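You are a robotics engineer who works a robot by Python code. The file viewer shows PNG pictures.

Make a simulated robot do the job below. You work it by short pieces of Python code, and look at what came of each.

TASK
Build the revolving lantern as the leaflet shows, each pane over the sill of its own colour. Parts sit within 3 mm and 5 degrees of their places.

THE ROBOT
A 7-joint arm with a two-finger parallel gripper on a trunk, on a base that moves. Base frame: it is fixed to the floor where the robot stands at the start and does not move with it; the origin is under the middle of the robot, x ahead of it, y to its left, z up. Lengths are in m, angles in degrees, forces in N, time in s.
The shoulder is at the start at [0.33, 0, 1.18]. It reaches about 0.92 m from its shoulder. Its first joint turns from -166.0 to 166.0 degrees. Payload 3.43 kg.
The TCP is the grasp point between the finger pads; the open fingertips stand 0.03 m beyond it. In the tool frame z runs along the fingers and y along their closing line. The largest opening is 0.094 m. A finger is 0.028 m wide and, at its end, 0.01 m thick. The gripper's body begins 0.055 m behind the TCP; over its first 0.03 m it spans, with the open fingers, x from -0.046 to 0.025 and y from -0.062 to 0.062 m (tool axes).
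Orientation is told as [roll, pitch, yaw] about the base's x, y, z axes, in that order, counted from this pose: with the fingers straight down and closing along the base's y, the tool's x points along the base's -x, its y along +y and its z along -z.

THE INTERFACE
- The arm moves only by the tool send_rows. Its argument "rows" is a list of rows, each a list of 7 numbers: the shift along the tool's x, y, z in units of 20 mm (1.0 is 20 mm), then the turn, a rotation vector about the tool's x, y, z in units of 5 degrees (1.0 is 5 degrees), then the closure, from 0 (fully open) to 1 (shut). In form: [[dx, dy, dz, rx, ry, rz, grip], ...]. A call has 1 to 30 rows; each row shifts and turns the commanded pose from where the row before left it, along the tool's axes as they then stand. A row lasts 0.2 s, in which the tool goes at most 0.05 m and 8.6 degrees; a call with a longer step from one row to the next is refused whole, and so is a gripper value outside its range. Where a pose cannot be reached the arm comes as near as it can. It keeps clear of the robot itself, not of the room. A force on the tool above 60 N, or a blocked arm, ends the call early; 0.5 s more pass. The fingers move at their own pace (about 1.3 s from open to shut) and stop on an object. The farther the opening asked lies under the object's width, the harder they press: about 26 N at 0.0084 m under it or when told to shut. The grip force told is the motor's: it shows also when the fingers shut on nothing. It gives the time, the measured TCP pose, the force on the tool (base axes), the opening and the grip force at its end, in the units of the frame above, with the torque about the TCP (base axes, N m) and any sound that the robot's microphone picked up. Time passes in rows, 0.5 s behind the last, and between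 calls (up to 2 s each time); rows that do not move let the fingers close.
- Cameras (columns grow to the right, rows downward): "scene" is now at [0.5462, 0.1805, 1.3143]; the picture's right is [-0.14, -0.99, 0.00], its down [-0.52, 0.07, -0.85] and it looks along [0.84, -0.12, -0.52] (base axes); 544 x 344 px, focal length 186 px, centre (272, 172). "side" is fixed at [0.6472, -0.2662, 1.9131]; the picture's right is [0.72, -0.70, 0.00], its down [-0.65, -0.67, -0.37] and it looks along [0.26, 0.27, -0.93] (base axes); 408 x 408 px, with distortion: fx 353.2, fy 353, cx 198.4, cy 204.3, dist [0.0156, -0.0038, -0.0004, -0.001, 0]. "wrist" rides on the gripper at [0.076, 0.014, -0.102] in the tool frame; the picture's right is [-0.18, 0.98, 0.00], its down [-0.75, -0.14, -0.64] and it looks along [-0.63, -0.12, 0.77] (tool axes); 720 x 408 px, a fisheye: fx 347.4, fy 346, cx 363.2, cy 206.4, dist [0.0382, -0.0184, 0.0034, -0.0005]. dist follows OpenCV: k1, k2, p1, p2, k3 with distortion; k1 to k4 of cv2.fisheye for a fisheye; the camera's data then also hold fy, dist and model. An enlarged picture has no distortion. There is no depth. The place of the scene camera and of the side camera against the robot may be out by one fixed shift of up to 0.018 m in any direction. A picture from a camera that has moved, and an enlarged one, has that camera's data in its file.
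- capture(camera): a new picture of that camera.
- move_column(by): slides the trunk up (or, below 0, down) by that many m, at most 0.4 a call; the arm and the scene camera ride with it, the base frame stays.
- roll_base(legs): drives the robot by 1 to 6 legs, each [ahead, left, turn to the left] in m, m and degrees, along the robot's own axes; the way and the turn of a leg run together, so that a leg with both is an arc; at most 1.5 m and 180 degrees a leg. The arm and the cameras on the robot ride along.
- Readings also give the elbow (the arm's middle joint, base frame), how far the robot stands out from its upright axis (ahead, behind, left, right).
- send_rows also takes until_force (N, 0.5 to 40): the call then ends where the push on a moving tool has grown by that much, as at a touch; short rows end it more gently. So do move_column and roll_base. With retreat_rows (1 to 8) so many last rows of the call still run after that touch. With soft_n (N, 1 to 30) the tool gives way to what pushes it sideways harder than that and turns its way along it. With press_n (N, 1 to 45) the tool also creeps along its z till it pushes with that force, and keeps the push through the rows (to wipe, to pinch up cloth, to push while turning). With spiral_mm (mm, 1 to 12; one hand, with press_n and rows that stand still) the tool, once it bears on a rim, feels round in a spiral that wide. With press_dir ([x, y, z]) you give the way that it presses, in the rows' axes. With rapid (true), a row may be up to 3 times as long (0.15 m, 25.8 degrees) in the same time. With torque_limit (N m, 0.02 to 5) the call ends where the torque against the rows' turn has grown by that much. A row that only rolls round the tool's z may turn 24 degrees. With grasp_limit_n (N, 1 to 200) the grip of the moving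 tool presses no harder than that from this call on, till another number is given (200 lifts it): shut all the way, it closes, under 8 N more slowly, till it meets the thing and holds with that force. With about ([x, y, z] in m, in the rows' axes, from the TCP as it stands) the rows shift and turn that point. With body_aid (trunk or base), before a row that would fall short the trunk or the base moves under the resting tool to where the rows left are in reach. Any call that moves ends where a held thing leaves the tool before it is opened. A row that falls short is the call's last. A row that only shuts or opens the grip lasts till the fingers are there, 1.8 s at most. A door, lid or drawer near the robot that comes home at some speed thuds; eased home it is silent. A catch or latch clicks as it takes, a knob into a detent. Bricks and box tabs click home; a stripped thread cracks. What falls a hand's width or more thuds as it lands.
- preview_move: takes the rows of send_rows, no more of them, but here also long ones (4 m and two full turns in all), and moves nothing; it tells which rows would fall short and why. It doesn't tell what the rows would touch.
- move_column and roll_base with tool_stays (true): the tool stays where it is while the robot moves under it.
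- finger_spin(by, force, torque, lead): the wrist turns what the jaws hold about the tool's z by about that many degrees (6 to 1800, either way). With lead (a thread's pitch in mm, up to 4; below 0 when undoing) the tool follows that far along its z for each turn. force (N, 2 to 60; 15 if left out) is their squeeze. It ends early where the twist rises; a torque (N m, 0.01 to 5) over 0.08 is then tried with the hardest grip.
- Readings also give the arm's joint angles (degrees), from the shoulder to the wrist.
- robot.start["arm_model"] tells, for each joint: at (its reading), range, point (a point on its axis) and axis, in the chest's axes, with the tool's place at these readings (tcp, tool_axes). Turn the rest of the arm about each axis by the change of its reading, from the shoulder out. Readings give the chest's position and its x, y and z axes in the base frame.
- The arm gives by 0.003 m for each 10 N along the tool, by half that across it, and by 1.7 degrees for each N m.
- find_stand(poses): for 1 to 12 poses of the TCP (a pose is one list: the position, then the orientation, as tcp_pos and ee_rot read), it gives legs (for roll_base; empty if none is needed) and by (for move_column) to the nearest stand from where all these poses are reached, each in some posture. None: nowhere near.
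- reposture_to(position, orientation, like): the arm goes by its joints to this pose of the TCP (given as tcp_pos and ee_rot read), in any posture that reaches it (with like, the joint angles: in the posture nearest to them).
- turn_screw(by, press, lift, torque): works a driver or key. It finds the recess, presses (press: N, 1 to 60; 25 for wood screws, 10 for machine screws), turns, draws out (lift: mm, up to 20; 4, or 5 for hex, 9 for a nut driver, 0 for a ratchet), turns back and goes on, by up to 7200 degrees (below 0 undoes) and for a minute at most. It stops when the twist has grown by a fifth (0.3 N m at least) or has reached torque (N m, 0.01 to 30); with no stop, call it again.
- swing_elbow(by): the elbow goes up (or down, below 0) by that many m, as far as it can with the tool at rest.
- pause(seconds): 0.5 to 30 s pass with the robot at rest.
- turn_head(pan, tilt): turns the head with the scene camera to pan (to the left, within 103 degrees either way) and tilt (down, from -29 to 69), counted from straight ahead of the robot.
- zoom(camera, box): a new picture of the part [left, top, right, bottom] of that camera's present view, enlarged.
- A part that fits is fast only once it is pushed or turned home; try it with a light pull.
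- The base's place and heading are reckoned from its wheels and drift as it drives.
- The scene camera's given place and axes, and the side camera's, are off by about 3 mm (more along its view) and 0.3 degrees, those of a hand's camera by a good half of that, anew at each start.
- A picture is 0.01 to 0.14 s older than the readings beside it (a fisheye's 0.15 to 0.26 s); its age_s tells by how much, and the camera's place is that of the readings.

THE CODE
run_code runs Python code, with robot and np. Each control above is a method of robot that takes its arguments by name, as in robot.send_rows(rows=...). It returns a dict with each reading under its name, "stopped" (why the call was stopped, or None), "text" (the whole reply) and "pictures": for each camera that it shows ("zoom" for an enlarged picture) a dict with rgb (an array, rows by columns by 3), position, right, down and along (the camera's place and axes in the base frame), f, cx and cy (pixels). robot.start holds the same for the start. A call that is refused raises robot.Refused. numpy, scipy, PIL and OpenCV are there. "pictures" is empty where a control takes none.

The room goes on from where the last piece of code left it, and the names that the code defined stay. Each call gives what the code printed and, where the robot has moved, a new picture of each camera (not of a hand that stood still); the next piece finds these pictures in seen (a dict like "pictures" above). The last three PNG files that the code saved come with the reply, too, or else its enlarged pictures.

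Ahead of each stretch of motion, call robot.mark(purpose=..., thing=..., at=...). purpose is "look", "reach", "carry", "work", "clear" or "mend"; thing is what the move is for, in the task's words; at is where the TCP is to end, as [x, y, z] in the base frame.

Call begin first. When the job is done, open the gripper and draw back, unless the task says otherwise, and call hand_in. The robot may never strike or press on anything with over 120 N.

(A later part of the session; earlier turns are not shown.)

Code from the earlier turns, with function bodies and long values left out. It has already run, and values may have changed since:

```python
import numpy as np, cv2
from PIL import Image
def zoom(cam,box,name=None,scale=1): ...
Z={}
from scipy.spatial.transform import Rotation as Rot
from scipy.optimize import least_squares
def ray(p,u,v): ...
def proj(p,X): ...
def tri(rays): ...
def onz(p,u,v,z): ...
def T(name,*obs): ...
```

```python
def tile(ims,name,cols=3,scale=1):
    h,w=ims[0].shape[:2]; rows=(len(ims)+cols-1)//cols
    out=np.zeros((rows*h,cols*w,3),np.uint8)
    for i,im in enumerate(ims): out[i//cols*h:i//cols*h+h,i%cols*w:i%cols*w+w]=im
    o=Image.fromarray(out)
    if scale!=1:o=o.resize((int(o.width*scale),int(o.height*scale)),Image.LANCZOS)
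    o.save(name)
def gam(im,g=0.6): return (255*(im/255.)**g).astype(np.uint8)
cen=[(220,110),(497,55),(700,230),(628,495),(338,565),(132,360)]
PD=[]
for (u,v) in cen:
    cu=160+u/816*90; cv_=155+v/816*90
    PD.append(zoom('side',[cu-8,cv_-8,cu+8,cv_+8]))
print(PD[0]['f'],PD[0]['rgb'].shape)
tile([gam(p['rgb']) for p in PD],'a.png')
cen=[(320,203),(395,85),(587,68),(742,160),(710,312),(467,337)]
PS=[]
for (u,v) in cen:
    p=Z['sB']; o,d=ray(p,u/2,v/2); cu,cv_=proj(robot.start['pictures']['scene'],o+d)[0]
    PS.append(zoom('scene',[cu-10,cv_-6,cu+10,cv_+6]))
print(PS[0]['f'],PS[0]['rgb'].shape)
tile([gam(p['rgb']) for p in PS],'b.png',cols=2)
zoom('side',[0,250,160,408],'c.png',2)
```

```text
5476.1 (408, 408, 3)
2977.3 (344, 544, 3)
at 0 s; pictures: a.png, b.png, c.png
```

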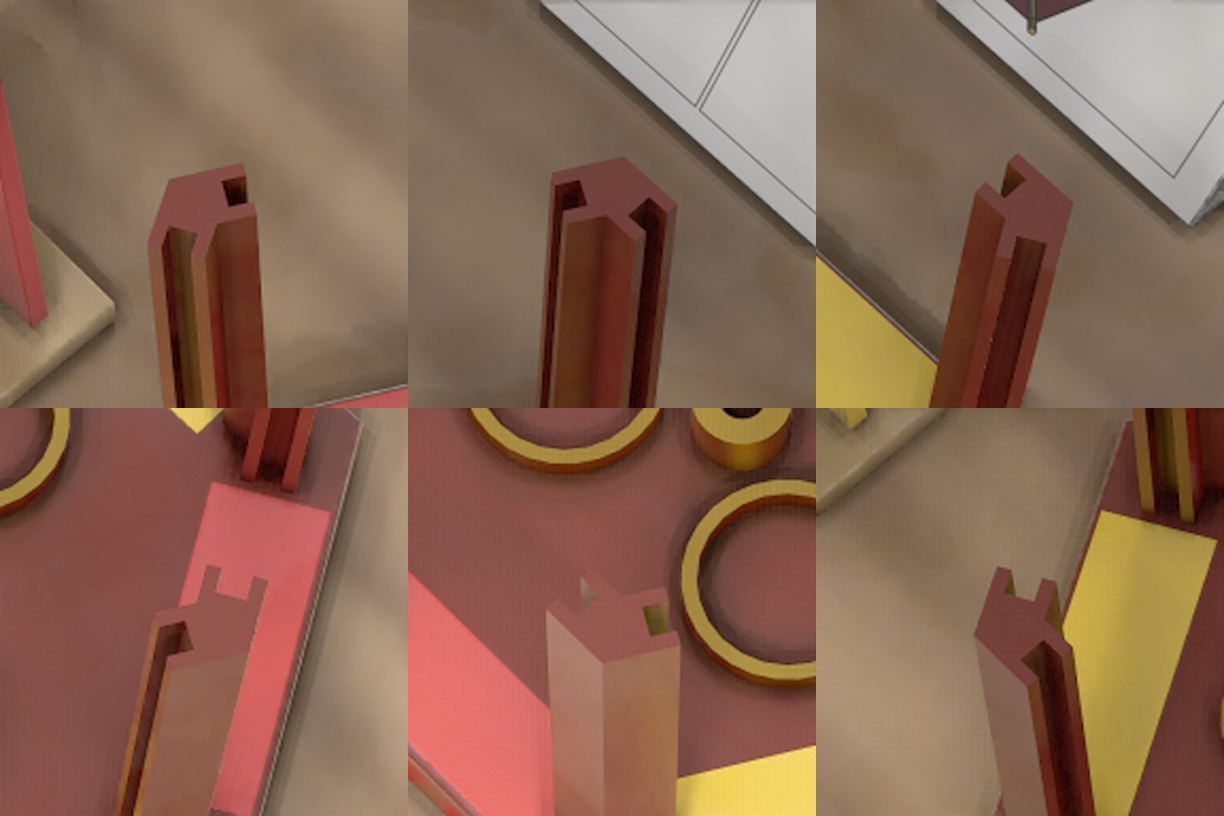

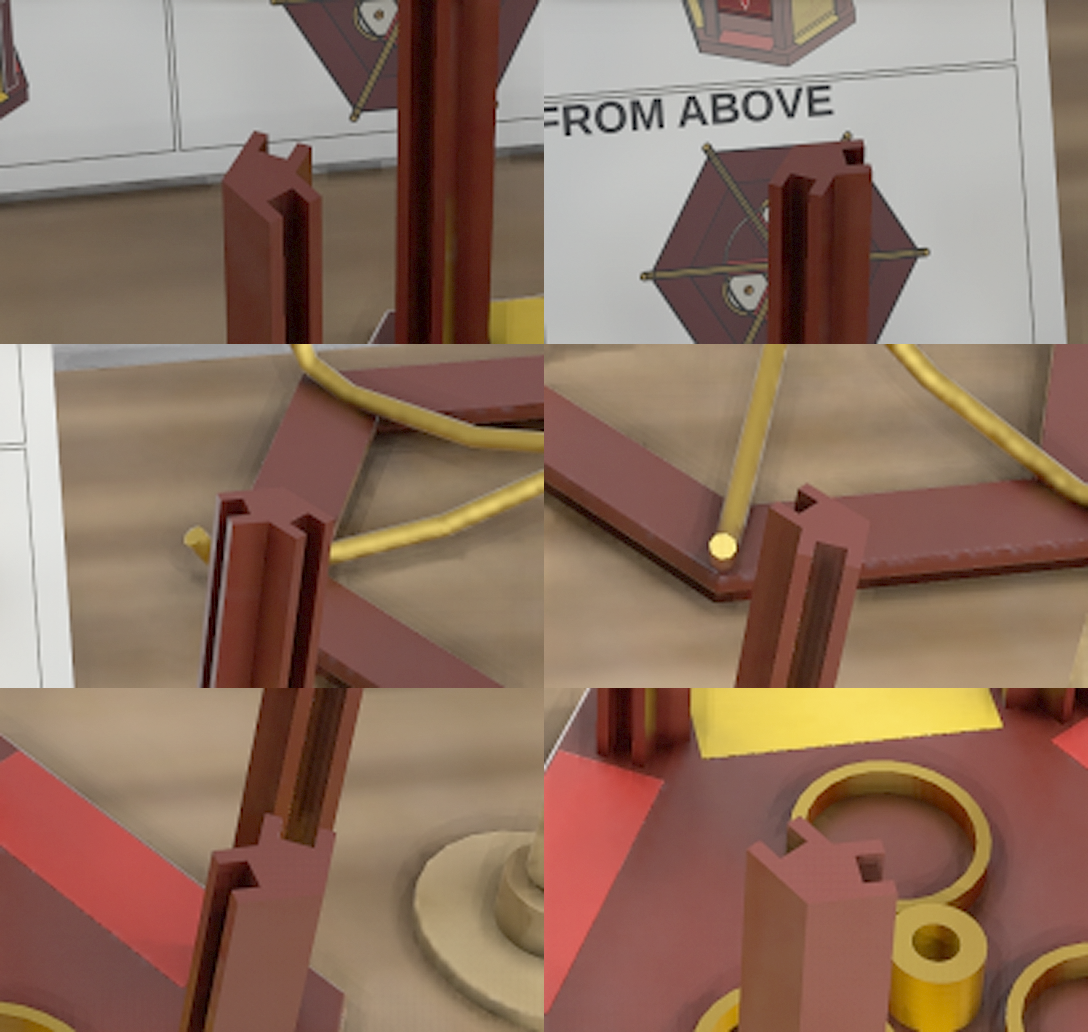

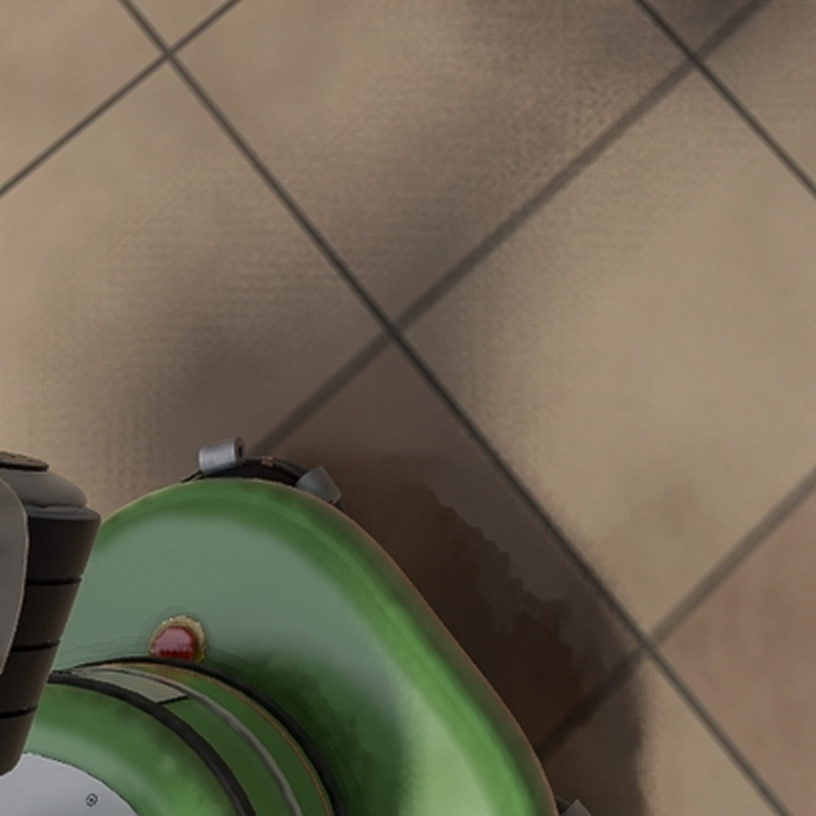

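```python
def facept(L,ang,ap,t,z):
    a=np.radians(ang+L['yaw']); n=np.array([np.cos(a),np.sin(a)]); tt=np.array([-np.sin(a),np.cos(a)])
    return np.r_[np.array([L['x'],L['y']])+n*ap+tt*t,z]
# obs: pic, post angle, kind, side(+1: face at post+30, -1: face at post-30), u,v
def model_pt(L,post,kind,s):
    a,w,W,L1,L2,z=L['a'],L['w'],L['W'],L['L1'],L['L2'],L['z']
    f=post+30*s
    if kind=='oc': return facept(L,f,a+W/2,-s*(a+W/2)*np.tan(np.pi/6),z)
    if kind=='ic': return facept(L,f,a-W/2,-s*(a-W/2)*np.tan(np.pi/6),z)
    ap={'oe':a+W/2,'ie':a-W/2,'goe':a+w/2,'gie':a-w/2,'gob':a+w/2,'gib':a-w/2}[kind]
    return facept(L,f,ap,-s*(L2 if kind in('gob','gib') else L1),z)
obs=[(PD[0],90,'oc',1,169,179),(PD[0],90,'oe',-1,244,164),(PD[0],90,'gob',-1,222,181),(PD[0],90,'gib',-1,228,207),(PD[0],90,'ie',-1,255,214),(PD[0],90,'ic',1,217,224),(PD[0],90,'ie',1,205,255),(PD[0],90,'gib',1,198,231),(PD[0],90,'gob',1,168,226),(PD[0],90,'oe',1,148,243),
(PD[1],30,'oc',1,217,157),(PD[1],30,'oe',1,145,172),(PD[1],30,'oe',-1,269,205),(PD[1],30,'ie',-1,230,240),(PD[1],30,'ic',1,199,215),(PD[1],30,'gob',1,172,179),(PD[1],30,'gib',1,178,205),(PD[1],30,'gob',-1,242,197),(PD[1],30,'gib',-1,221,216),
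(PD[2],-30,'oc',1,257,203),(PD[2],-30,'oe',1,201,153),(PD[2],-30,'ie',1,160,192),(PD[2],-30,'gob',-1,230,242),(PD[2],-30,'gib',-1,201,236),
(PD[3],-90,'oe',1,268,171),(PD[3],-90,'ie',1,207,157),(PD[3],-90,'gob',1,248,191),(PD[3],-90,'gib',1,216,183),(PD[3],-90,'ie',-1,156,204),(PD[3],-90,'gib',-1,186,212),(PD[3],-90,'gob',-1,193,241),
(PD[4],-150,'oc',1,195,254),(PD[4],-150,'oe',-1,138,200),(PD[4],-150,'oe',1,271,237),(PD[4],-150,'ie',1,258,179),(PD[4],-150,'gib',1,234,198),(PD[4],-150,'gob',1,241,229),
(PD[5],150,'oc',1,158,226),(PD[5],150,'oe',-1,182,159),(PD[5],150,'ie',-1,240,173),(PD[5],150,'oe',1,213,277),(PD[5],150,'ie',1,256,241),(PD[5],150,'gob',1,205,250),(PD[5],150,'gib',1,228,231),(PD[5],150,'gob',-1,188,186),(PD[5],150,'gib',-1,219,193),
(PS[0],90,'oc',1,223,178),(PS[0],90,'oe',-1,254,131),(PS[0],90,'ie',-1,310,146),(PS[0],90,'oe',1,274,221),(PS[0],90,'ie',1,321,196),
(PS[1],30,'oc',1,253,147),(PS[1],30,'oe',-1,319,141),(PS[1],30,'oe',1,225,183),(PS[1],30,'ie',1,278,194),
(PS[2],-30,'oc',1,293,142),(PS[2],-30,'oe',1,219,149),(PS[2],-30,'oe',-1,334,174),(PS[2],-30,'ie',-1,293,197),
(PS[3],-90,'oc',1,326,176),(PS[3],-90,'oe',1,264,140),(PS[3],-90,'ie',1,226,162),
(PS[5],150,'oc',1,263,215),(PS[5],150,'oe',-1,203,162),(PS[5],150,'ie',-1,257,129),(PS[5],150,'oe',1,352,205),(PS[5],150,'ie',1,337,153)]
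keys=['x','y','yaw','a','w','W','L1','L2','z']
def res(x):
    L=dict(zip(keys,x)); r=[]
    for p,post,kind,s,u,v in obs:
        X=model_pt(L,post,kind,s)
        if p['position'][2]<1.5: X=X+np.array([0,x[9],0])
        r+=list(proj(p,X)[0]-[u,v])
    return r
s=least_squares(res,[0.974,0.035,0,0.088,0.006,0.012,0.036,0.042,0.92,0],loss='soft_l1')
L0=dict(zip(keys,s.x)); print({k:round(v,4) for k,v in L0.items()},s.x[9]); print(np.round(np.array(res(s.x)),0))
p=Z['d_drum']
print('base front',onz(robot.start['pictures']['side'],80,365,0.3),onz(robot.start['pictures']['side'],80,365,0.15))
```

```text
{'x': np.float64(0.9736), 'y': np.float64(0.0344), 'yaw': np.float64(-0.0434), 'a': np.float64(0.0878), 'w': np.float64(0.0061), 'W': np.float64(0.0118), 'L1': np.float64(0.0391), 'L2': np.float64(0.0441), 'z': np.float64(0.9329)} 0.001245672730539193
[ 1.  0. -1. -1.  0. -0.  1. -0.  2. -0. -0. -1.  0.  3.  1.  2.  2. -1.  1.  0. -1. -0. -1.  1. -0. -1. -2. -0. -0. -1.  0.  0.  2.  0. -1. -0. -1.
 -1. -1. -0.  0.  1.  0. -1.  1.  1. -0. -0. -1.  1. -0. -0. -2.  1. -1.  1. -1.  1. -1.  0.  0.  0. -0. -0.  2.  0.  1. -1. -2. -0.  0.  1.  1. -1.
  2.  1.  1. -1.  0.  1. -1.  1.  1. -2.  0.  1.  0.  0.  1. -1. -0. -0. -1.  1.  0. -0.  0. -0. -4.  1. -1. -0. -3. -3. -1. -2.  0. -1. -1.  1. -9.
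  1. -1. -1.  0.  0.  4. -3.  1.  2.  1. -0.  1.  1.  2.  1.  1. -1. -0.  0.  2.  1. -0. -0.]
base front [0.2433 0.0215 0.3   ] [0.2057 0.0483 0.15  ]
at 0 s; pictures: none, as the robot has not moved
```

```python
S0=robot.start['pictures']['scene'];D0=robot.start['pictures']['side']
def zat(cam,P,X,half=8):
    u,v=proj(P,X)[0]
    if cam=='side': return zoom(cam,[u-half,v-half,u+half,v+half])
    if cam=='scene': return zoom(cam,[u-half*1.58,v-half,u+half*1.58,v+half])
    return zoom(cam,[u-half*1.76,v-half,u+half*1.76,v+half])
pc=[(0.893,0.352),(0.933,0.352),(0.973,0.352),(0.893,0.243),(0.933,0.243),(0.973,0.243)]
QD=[zat('side',D0,[x,y,0.92],16) for x,y in pc]
tile([p['rgb'] for p in QD],'a.png')
QS=[zat('scene',S0,[0.933,y,0.92],17) for y in (0.352,0.243)]
tile([p['rgb'] for p in QS],'b.png',cols=1,scale=2)
QB=[zat('scene',S0,[0.885,y,0.79],14) for y in (0.352,0.243)]
tile([p['rgb'] for p in QB],'c.png',cols=1,scale=2)
```

```text
at 0 s; pictures: a.png, b.png, c.png
```

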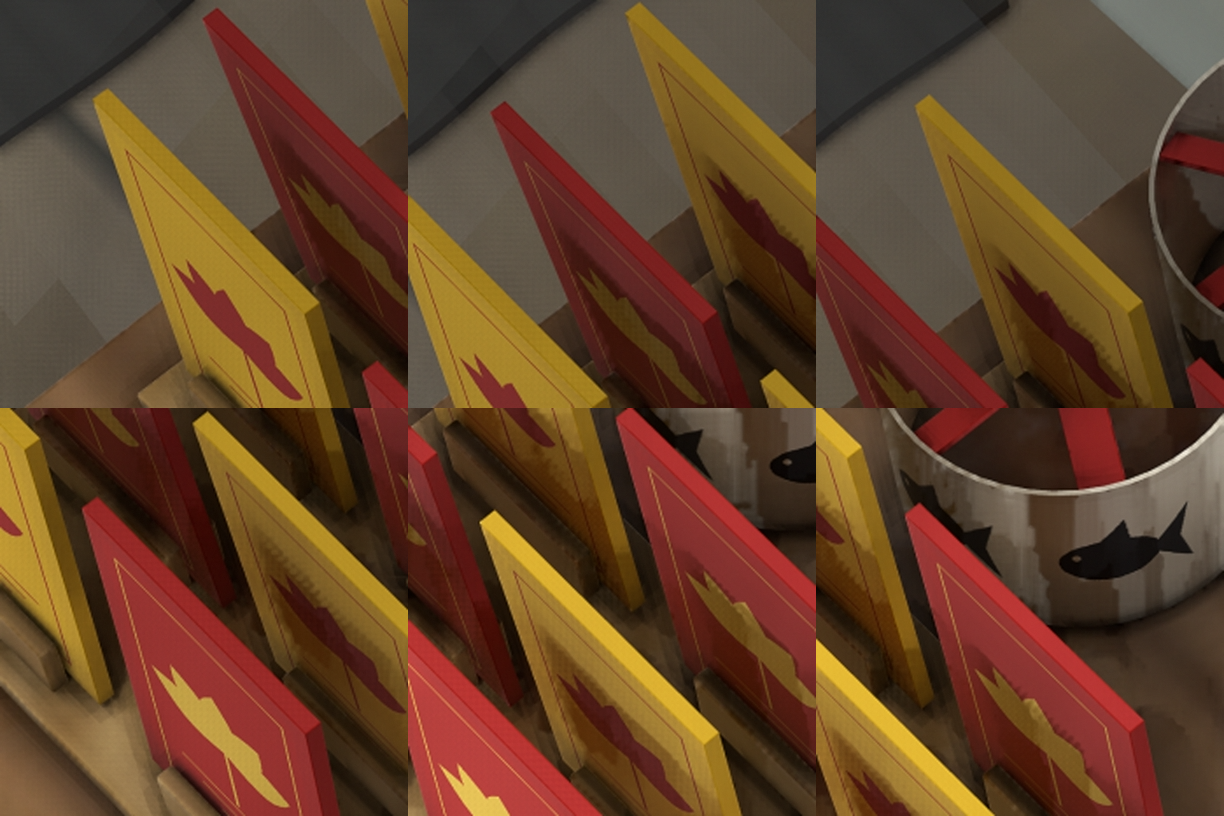

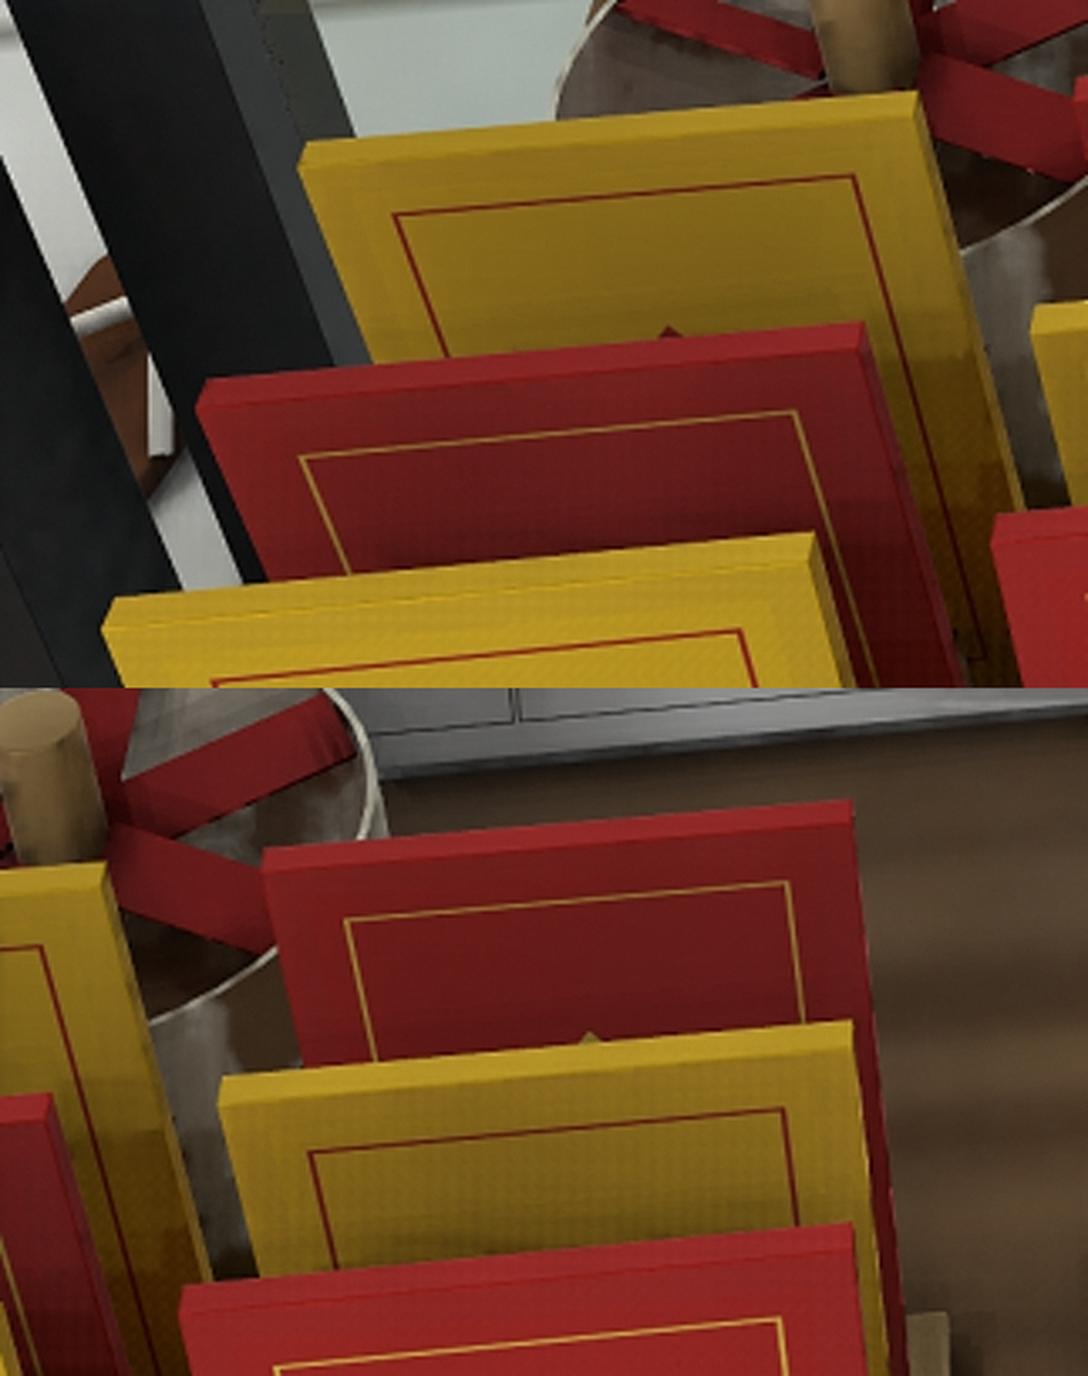

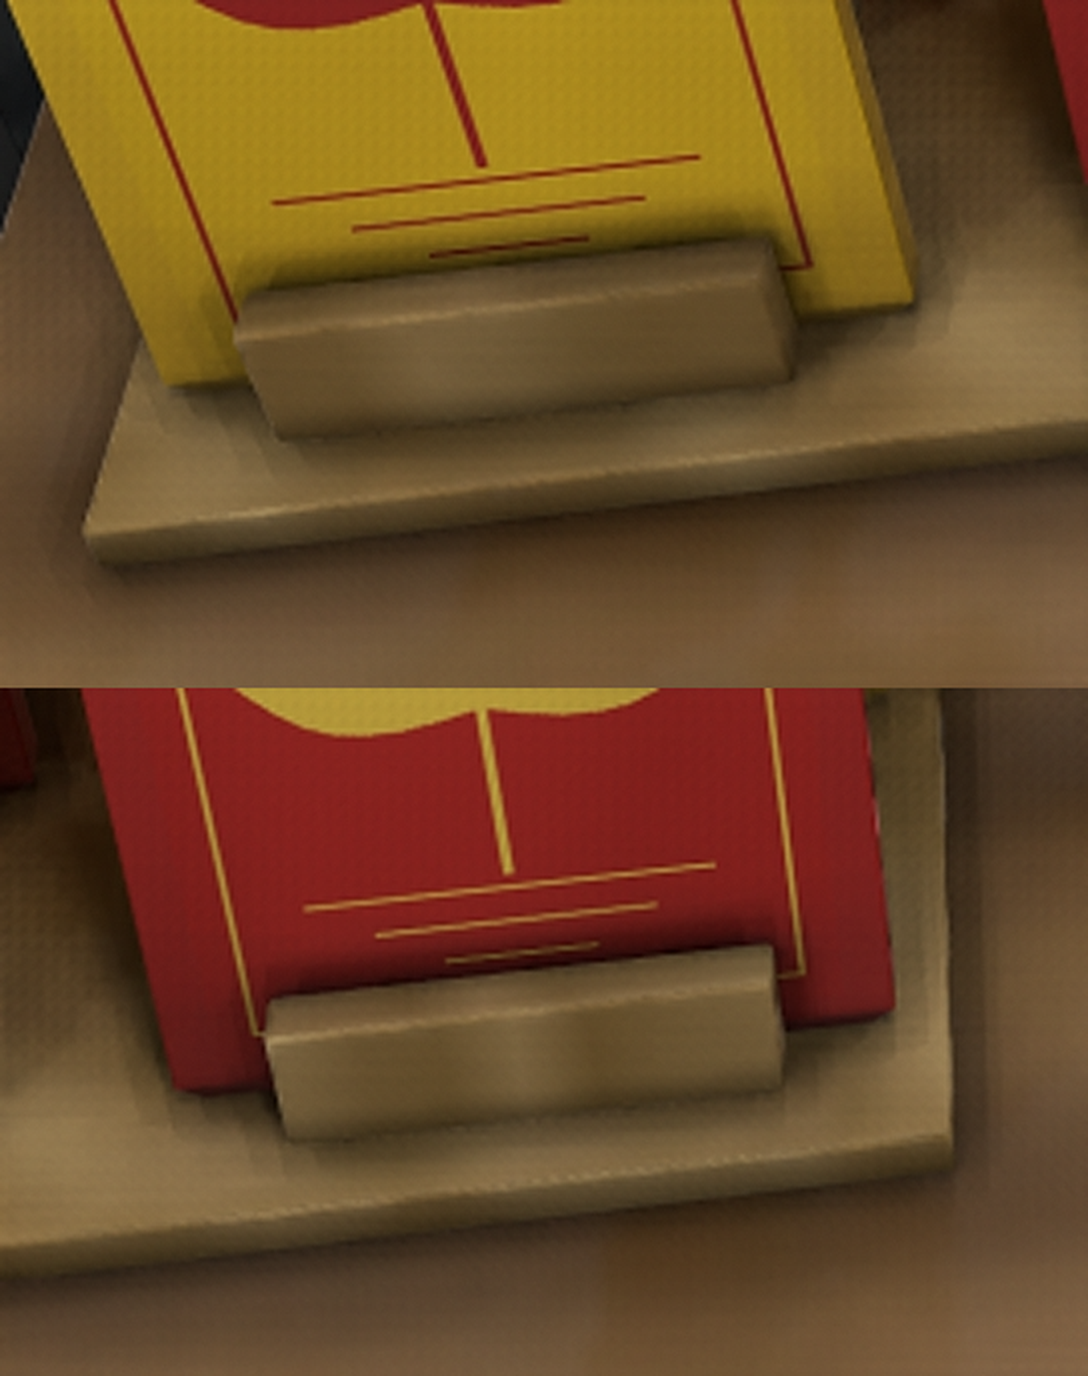

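```python
def T2(name,*obs):
    X,e=tri([ray(p,u,v) for p,u,v in obs]); print(name,X,np.round(np.array(e)*1000,1)); return X
# corners: front-left, back-left, front-right, back-right (top)
side_pts=[[(93,101),(107,90),(304,311),(319,300)],
 [(491-408,112),(505-408,101),(702-408,320),(717-408,309)],
 [(915-816,106),(929-816,95),(1127-816,312),(1142-816,301)],
 [(82,510-408),(97,499-408),(305,733-408),(320,722-408)],
 [(479-408,522-408),(494-408,511-408),(704-408,743-408),(719-408,731-408)],
 [(905-816,514-408),(920-816,503-408),(1129-816,732-408),(1144-816,721-408)]]
sc_pts=[[(102,629),(114,598),(810,562),(814,533)],
 [(196,410),(206,381),(862,349),(865,322)],
 [(299,168),(308,142),(916,115),(919,91)],
 [(178,1317-688),(184,1286-688),(853,1251-688),(852,1222-688)],
 [(218,1106-688),(223,1077-688),(853,1048-688),(852,1020-688)],
 [(262,873-688),(266,847-688),(854,823-688),(852,799-688)]]
PANE0=[]
for i in range(6):
    c=[T2('p%d'%i,(QD[i],*side_pts[i][j]),(QS[i//3],sc_pts[i][j][0]/2,sc_pts[i][j][1]/2)) for j in range(4)]
    c=np.array(c); PANE0.append(c.mean(0)); print('  centre',c.mean(0),'width',np.linalg.norm(c[0]+c[1]-c[2]-c[3])/2,'thick',np.linalg.norm(c[0]+c[2]-c[1]-c[3])/2)
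print(onz(QB[1],894/2,(1010-688)/2,0.7805),onz(QB[1],174/2,(1086-688)/2,0.7805),onz(QB[0],913/2,303/2,0.7805),onz(QB[0],163/2,383/2,0.7805))
E=[zat('side',D0,[0.89,0.2,0.785],8),zat('side',D0,[0.93,0.2,0.785],8),zat('side',D0,[0.97,0.2,0.785],8)]
tile([gam(p['rgb']) for p in E],'a.png')
E2=zat('scene',S0,[0.89,0.2,0.785],5)
tile([gam(E2['rgb'])],'b.png',cols=1,scale=2)
```

```text
p0 [0.8924 0.3962 0.9195] [0.3 0.3]
p0 [0.897  0.3962 0.9196] [0.3 0.3]
p0 [0.8914 0.3105 0.9189] [0.1 0.1]
p0 [0.8964 0.3107 0.9184] [0.1 0.1]
  centre [0.8943 0.3534 0.9191] width 0.0856213384305733 thick 0.004821758549931632
p1 [0.9289 0.3962 0.9185] [0. 0.]
p1 [0.9336 0.3961 0.9188] [0.1 0.1]
p1 [0.9273 0.3097 0.919 ] [0.4 0.4]
p1 [0.9323 0.31   0.9187] [0.2 0.2]
  centre [0.9305 0.353  0.9188] width 0.08633848247325313 thick 0.004858402556720968
p2 [0.9736 0.3951 0.9186] [0. 0.]
p2 [0.9783 0.395  0.919 ] [0.1 0.1]
p2 [0.9719 0.3085 0.9188] [0. 0.]
p2 [0.977  0.3087 0.9186] [0.2 0.2]
  centre [0.9752 0.3518 0.9187] width 0.08642755204660876 thick 0.0049363023006657675
p3 [0.8905 0.2872 0.9187] [0.5 0.5]
p3 [0.8952 0.287  0.9189] [0.6 0.6]
p3 [0.8894 0.201  0.9184] [0.4 0.4]
p3 [0.8942 0.2009 0.9183] [0.6 0.6]
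  centre [0.8923 0.2441 0.9186] width 0.08614482192151149 thick 0.004758323897777908
p4 [0.9265 0.2867 0.9186] [0.2 0.2]
p4 [0.9313 0.2864 0.919 ] [0.3 0.3]
p4 [0.9256 0.2003 0.9179] [0.3 0.3]
p4 [0.9306 0.2003 0.9181] [0.4 0.4]
  centre [0.9285 0.2434 0.9184] width 0.08627194859677056 thick 0.0048679028148041256
p5 [0.9718 0.2858 0.9184] [0.1 0.1]
p5 [0.9766 0.2855 0.9188] [0.3 0.3]
p5 [0.9702 0.1992 0.9181] [0.3 0.3]
p5 [0.9752 0.1991 0.9181] [0.6 0.6]
  centre [0.9735 0.2424 0.9184] width 0.08649674762690915 thick 0.004938983390296498
[0.888  0.2014 0.7805] [0.8904 0.2887 0.7805] [0.89   0.3119 0.7805] [0.8923 0.3992 0.7805]
at 0 s; pictures: a.png, b.png
```

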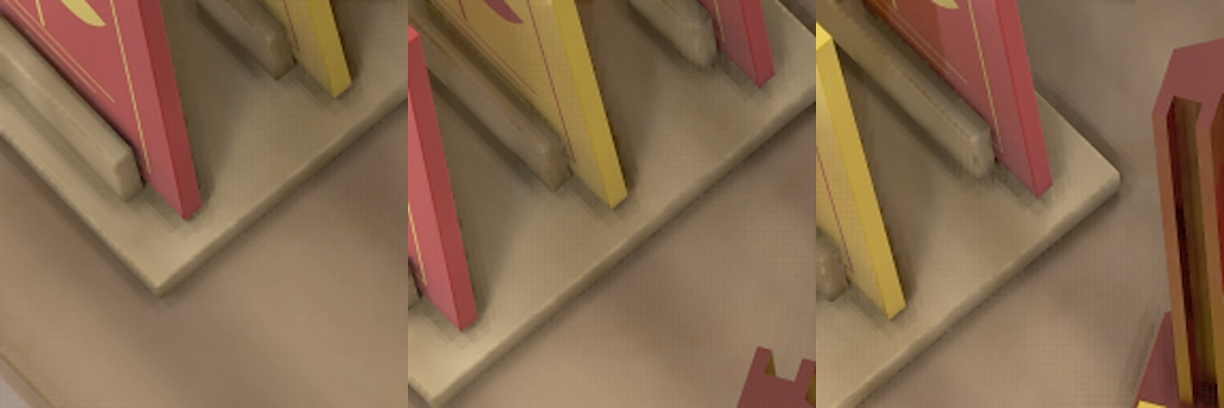

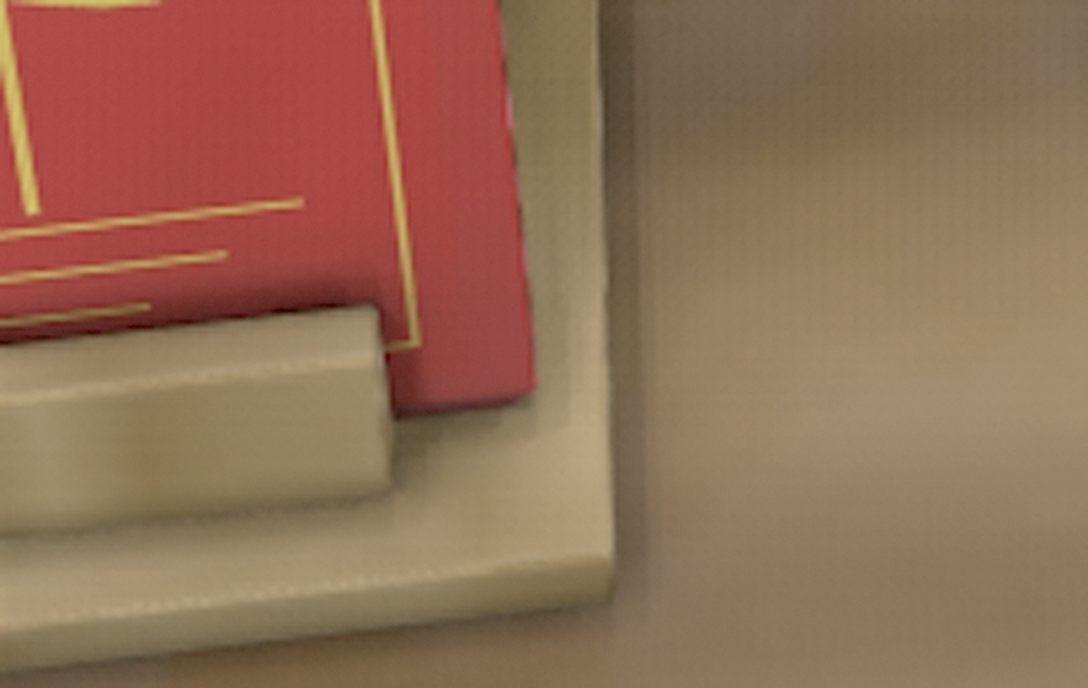

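```python
am=robot.start['arm_model']
Q0=np.array(am['at']);QR=np.array(am['range']);PT=np.array(am['point']);AX=np.array(am['axis']);AX/=np.linalg.norm(AX,axis=1)[:,None]
TCP0=np.array(am['tcp']);RT0=np.array(am['tool_axes']).T
def fk(q,full=False):
    R=np.eye(3);t=np.zeros(3);pts=[]
    for i in range(7):
        pts.append(R@PT[i]+t)
        Ri=Rot.from_rotvec(AX[i]*np.radians(q[i]-Q0[i])).as_matrix()
        t=R@(PT[i]-Ri@PT[i])+t;R=R@Ri
    return (R@TCP0+t,R@RT0,pts) if full else (R@TCP0+t,R@RT0)
RB=np.diag([-1.,1,-1])
def Rof(rpy): return Rot.from_euler('xyz',rpy,degrees=True).as_matrix()@RB
def rpyof(R): return Rot.from_matrix(R@RB).as_euler('xyz',degrees=True)
def ik(p,R,q):
    q=np.clip(q,QR[:,0]+.1,QR[:,1]-.1)
    def r(x):
        a,b=fk(x); return np.r_[(a-p)*1000,Rot.from_matrix(b@R.T).as_rotvec()*300,(x-q)*0.01]
    s=least_squares(r,q,bounds=(QR[:,0],QR[:,1])); return s.x,np.linalg.norm(s.fun[:6])
print('door post foot',onz(D0,80,218,0),onz(D0,122,196,0),onz(D0,115,185,0))
print('table corners',onz(D0,103,159,0.772),onz(D0,255,316,0.772),onz(D0,362,205,0.772))
print('leaflet',T2('tl',(S0,190.5,137),(D0,195.5,35)),T2('tr',(S0,289.5,133),(D0,293,111)),T2('br',(S0,294,203),(D0,249,181)))
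W=[[0.974,-0.24,0.81,0,0,0],[0.882,-0.192,0.81,0,0,0],[1.014,0.035,0.83,0,0,0],[1.07,0.343,0.87,0,0,0],[1.07,0.343,1.03,0,0,0],[1.218,-0.18,0.85,0,0,0],[1.218,-0.18,0.95,0,0,0],[0.886,0.034,1.09,0,0,90],[1.06,0.034,1.09,0,0,90],[0.894,0.353,0.92,0,0,90],[0.975,0.353,1.07,0,0,90],[0.93,-0.04,1.09,0,0,150]]
print(robot.find_stand(poses=W))
for dx,dz in [(0.24,0),(0.27,0),(0.27,0.08)]:
    sh=np.array([0.33+dx,0,1.18+dz]); q=Q0.copy(); print(dx,dz)
    for w in W:
        q,e=ik(np.array(w[:3])-sh,Rof(w[3:]),q); print(w,np.round(q),round(e,1),fk(q,True)[2][3]+sh)
```

```text
door post foot [0.6329 0.6918 0.    ] [0.8926 0.6306 0.    ] [ 0.9083  0.7145 -0.    ]
table corners [0.838  0.4306 0.772 ] [ 0.8305 -0.3283  0.772 ] [ 1.3689 -0.3377  0.772 ]
tl [1.2931 0.4083 1.045 ] [4.1 4.1]
tr [1.2986 0.     1.0381] [1.8 1.8]
br [ 1.1568 -0.0023  0.7664] [1.9 1.9]
leaflet [1.2931 0.4083 1.045 ] [1.2986 0.     1.0381] [ 1.1568 -0.0023  0.7664]
{'stopped': None, 'text': 'legs: [[0.375, 0.075, 0.0]]\nby: 0.0', 'legs': [[0.375, 0.075, 0.0]], 'by': 0.0, 'pictures': {}}
0.24 0
[0.974, -0.24, 0.81, 0, 0, 0] [-21.  58.  82.  93. -58. -98. -68.] 0.0 [0.8796 0.0762 0.9869]
[0.882, -0.192, 0.81, 0, 0, 0] [ -33.   54.   91.  114.  -56. -103.  -77.] 0.0 [0.8423 0.1328 0.9628]
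[1.014, 0.035, 0.83, 0, 0, 0] [-58.  63.  88.  99. -64. -96. -38.] 0.0 [0.7758 0.2638 1.0157]
[1.07, 0.343, 0.87, 0, 0, 0] [-68.  73.  79.  60. -70. -91.  10.] 0.0 [0.7405 0.3165 1.0817]
[1.07, 0.343, 1.03, 0, 0, 0] [ -67.   86.   72.   61.  -78. -104.    8.] 0.0 [0.7474 0.3275 1.1656]
[1.218, -0.18, 0.85, 0, 0, 0] [ -3.  76.  75.  29. -70. -85. -25.] 0.0 [ 0.9335 -0.0175  1.0988]
[1.218, -0.18, 0.95, 0, 0, 0] [ -6.  83.  73.  35. -72. -94. -28.] 0.0 [0.9412 0.0004 1.1454]
[0.886, 0.034, 1.09, 0, 0, 90] [ -66.   93.   72.  124. -103. -103. -150.] 0.0 [0.7509 0.3242 1.2133]
[1.06, 0.034, 1.09, 0, 0, 90] [ -51.   95.   78.   90.  -95. -102. -130.] 0.0 [0.8319 0.2617 1.2232]
[0.894, 0.353, 0.92, 0, 0, 90] [-97.  84.  92.  95. -84. -88. -88.] 0.0 [0.5646 0.3705 1.1397]
[0.975, 0.353, 1.07, 0, 0, 90] [-83.  96.  83.  79. -95. -98. -87.] 0.0 [0.6488 0.3616 1.2252]
[0.93, -0.04, 1.09, 0, 0, 150] [ -62.  124.  104.  111. -132.  -66. -172.] 99.2 [0.7475 0.2597 1.3803]
0.27 0
[0.974, -0.24, 0.81, 0, 0, 0] [ -22.   55.   82.   99.  -56. -101.  -71.] 0.0 [0.8986 0.0797 0.9716]
[0.882, -0.192, 0.81, 0, 0, 0] [ -34.   52.   93.  119.  -54. -105.  -80.] 0.0 [0.8604 0.132  0.9483]
[1.014, 0.035, 0.83, 0, 0, 0] [-62.  62.  89. 105. -63. -98. -41.] 0.0 [0.7855 0.2727 1.0064]
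[1.07, 0.343, 0.87, 0, 0, 0] [-73.  72.  80.  67. -70. -92.   8.] 0.0 [0.7397 0.329  1.0742]
[1.07, 0.343, 1.03, 0, 0, 0] [ -72.   85.   72.   69.  -79. -105.    5.] 0.0 [0.7486 0.3412 1.1588]
[1.218, -0.18, 0.85, 0, 0, 0] [-10.  73.  76.  44. -69. -88. -33.] 0.0 [0.9592 0.0238 1.0829]
[1.218, -0.18, 0.95, 0, 0, 0] [-11.  81.  73.  49. -72. -96. -36.] 0.0 [0.968  0.0348 1.1312]
[0.886, 0.034, 1.09, 0, 0, 90] [ -69.   94.   71.  130. -105. -102. -153.] 0.0 [0.7656 0.3318 1.2176]
[1.06, 0.034, 1.09, 0, 0, 90] [ -54.   96.   78.   96.  -97. -102. -134.] 0.0 [0.8466 0.276  1.2248]
[0.894, 0.353, 0.92, 0, 0, 90] [-101.   85.   93.   99.  -84.  -87.  -88.] 0.0 [0.5648 0.3693 1.1436]
[0.975, 0.353, 1.07, 0, 0, 90] [-88.  97.  83.  85. -96. -97. -88.] 0.0 [0.6483 0.3664 1.2291]
[0.93, -0.04, 1.09, 0, 0, 150] [ -68.  124.  101.  117. -132.  -64. -172.] 107.3 [0.7487 0.2759 1.3821]
0.27 0.08
[0.974, -0.24, 0.81, 0, 0, 0] [-23.  47.  85.  92. -47. -95. -64.] 0.0 [0.8656 0.0738 1.0091]
[0.882, -0.192, 0.81, 0, 0, 0] [-39.  45. 100. 112. -45. -98. -73.] 0.0 [0.8232 0.1343 0.9935]
[1.014, 0.035, 0.83, 0, 0, 0] [-63.  57.  96.  99. -57. -90. -37.] 0.0 [0.7724 0.2606 1.0568]
[1.07, 0.343, 0.87, 0, 0, 0] [-72.  68.  84.  61. -68. -84.  10.] 0.0 [0.7438 0.315  1.1221]
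[1.07, 0.343, 1.03, 0, 0, 0] [-73.  79.  78.  70. -76. -98.   6.] 0.0 [0.7414 0.3397 1.2004]
[1.218, -0.18, 0.85, 0, 0, 0] [ -6.  69.  78.  34. -68. -79. -28.] 0.0 [ 0.9503 -0.002   1.1324]
[1.218, -0.18, 0.95, 0, 0, 0] [-10.  75.  77.  46. -71. -89. -34.] 0.0 [0.9619 0.028  1.1749]
[0.886, 0.034, 1.09, 0, 0, 90] [ -68.   78.   76.  133.  -90. -108. -153.] 0.0 [0.7693 0.3247 1.1905]
[1.06, 0.034, 1.09, 0, 0, 90] [ -54.   82.   77.   99.  -84. -104. -134.] 0.0 [0.8479 0.2752 1.2184]
[0.894, 0.353, 0.92, 0, 0, 90] [-101.   75.   96.   96.  -74.  -86.  -86.] 0.0 [0.5654 0.3572 1.1591]
[0.975, 0.353, 1.07, 0, 0, 90] [-89.  87.  84.  87. -87. -96. -88.] 0.0 [0.6467 0.3695 1.245 ]
[0.93, -0.04, 1.09, 0, 0, 150] [ -58.  124.  119.  117. -131.  -50. -172.] 101.3 [0.797  0.2512 1.4527]
at 0 s; pictures: scene, wrist, side
```

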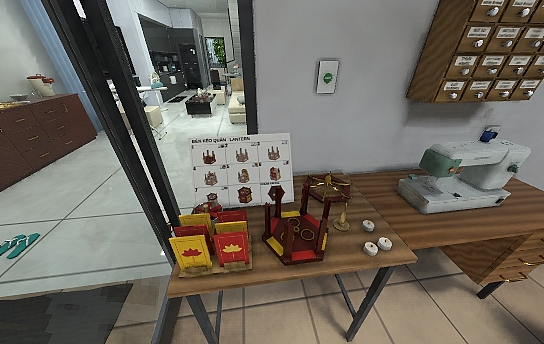

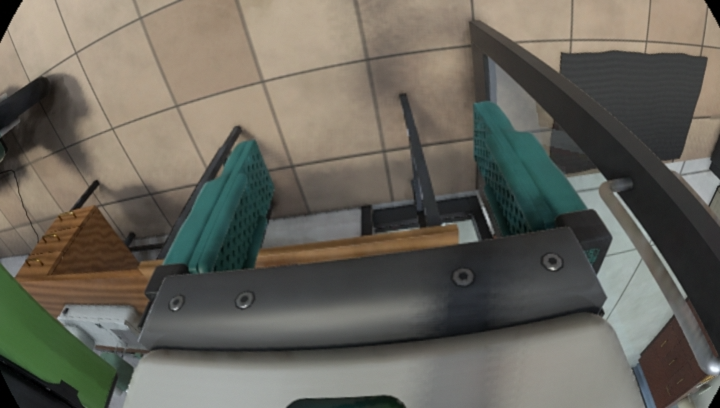

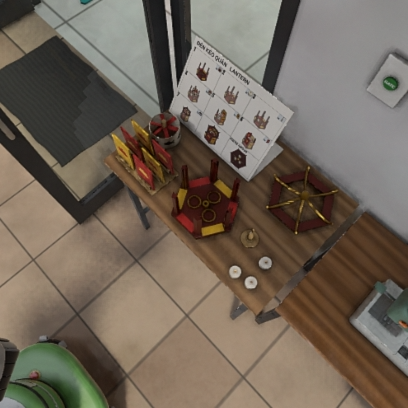

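```python
W=[[0.974,-0.24,0.81,0,0,0],[0.882,-0.192,0.81,0,0,0],[1.07,0.343,0.87,0,0,0],[1.07,0.343,1.03,0,0,0],[1.218,-0.18,0.85,0,0,0],[1.218,-0.18,0.95,0,0,0],[0.886,0.034,1.09,0,0,-90],[1.06,0.034,1.09,0,0,-90],[0.894,0.353,0.92,0,0,-90],[0.975,0.353,1.07,0,0,-90],[0.93,-0.04,1.09,0,0,-30],[0.93,0.11,1.09,0,0,-150]]
print(robot.find_stand(poses=W)['text'])
print(robot.find_stand(poses=W[:4]+W[6:])['text'])
print(robot.preview_move(rows=[[-10,-16,10,0,0,0,0]]))
A=[zat('scene',S0,[0.882,-0.192,0.785],9),zat('scene',S0,[0.954,0.0,0.797],9),zat('scene',S0,[1.0,-0.148,0.80],9),zat('scene',S0,[1.0,-0.148,0.86],9)]
tile([gam(p['rgb'],0.8) for p in A],'a.png',cols=2)
B=[zat('side',D0,[0.882,-0.192,0.785],10),zat('side',D0,[0.954,0.0,0.797],10),zat('side',D0,[0.974,0.035,0.805],8),zat('side',D0,[0.894,-0.25,0.785],10),zat('side',D0,[0.974,-0.24,0.785],10),zat('side',D0,[1.218,-0.18,0.83],10)]
tile([gam(p['rgb'],0.8) for p in B],'b.png',cols=3)
C=[zat('scene',S0,[1.115,-0.12,0.78],7),zat('scene',S0,[1.115,-0.24,0.78],7),zat('scene',S0,[1.3,-0.2,0.78],7),zat('scene',S0,[1.218,-0.18,0.83],7)]
tile([gam(p['rgb'],0.5) for p in C],'c.png',cols=2)
```

```text
legs: [[0.375, 0.0, 0.0]]
by: 0.0
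legs: [[0.3, 0.0, 0.0]]
by: 0.0
{'stopped': None, 'text': "would fall short: row 1 (row 1: the arm would meet the robot's body; short by 0.359 m and 0.0 degrees; another posture of the arm reaches the last pose; with body_aid the robot looks for a place from which the rows are in reach)", 'would fall short': "row 1 (row 1: the arm would meet the robot's body; short by 0.359 m and 0.0 degrees; another posture of the arm reaches the last pose; with body_aid the robot looks for a place from which the rows are in reach)", 'pictures': {}}
at 0 s; pictures: scene, wrist, side, a.png, b.png, c.png
```

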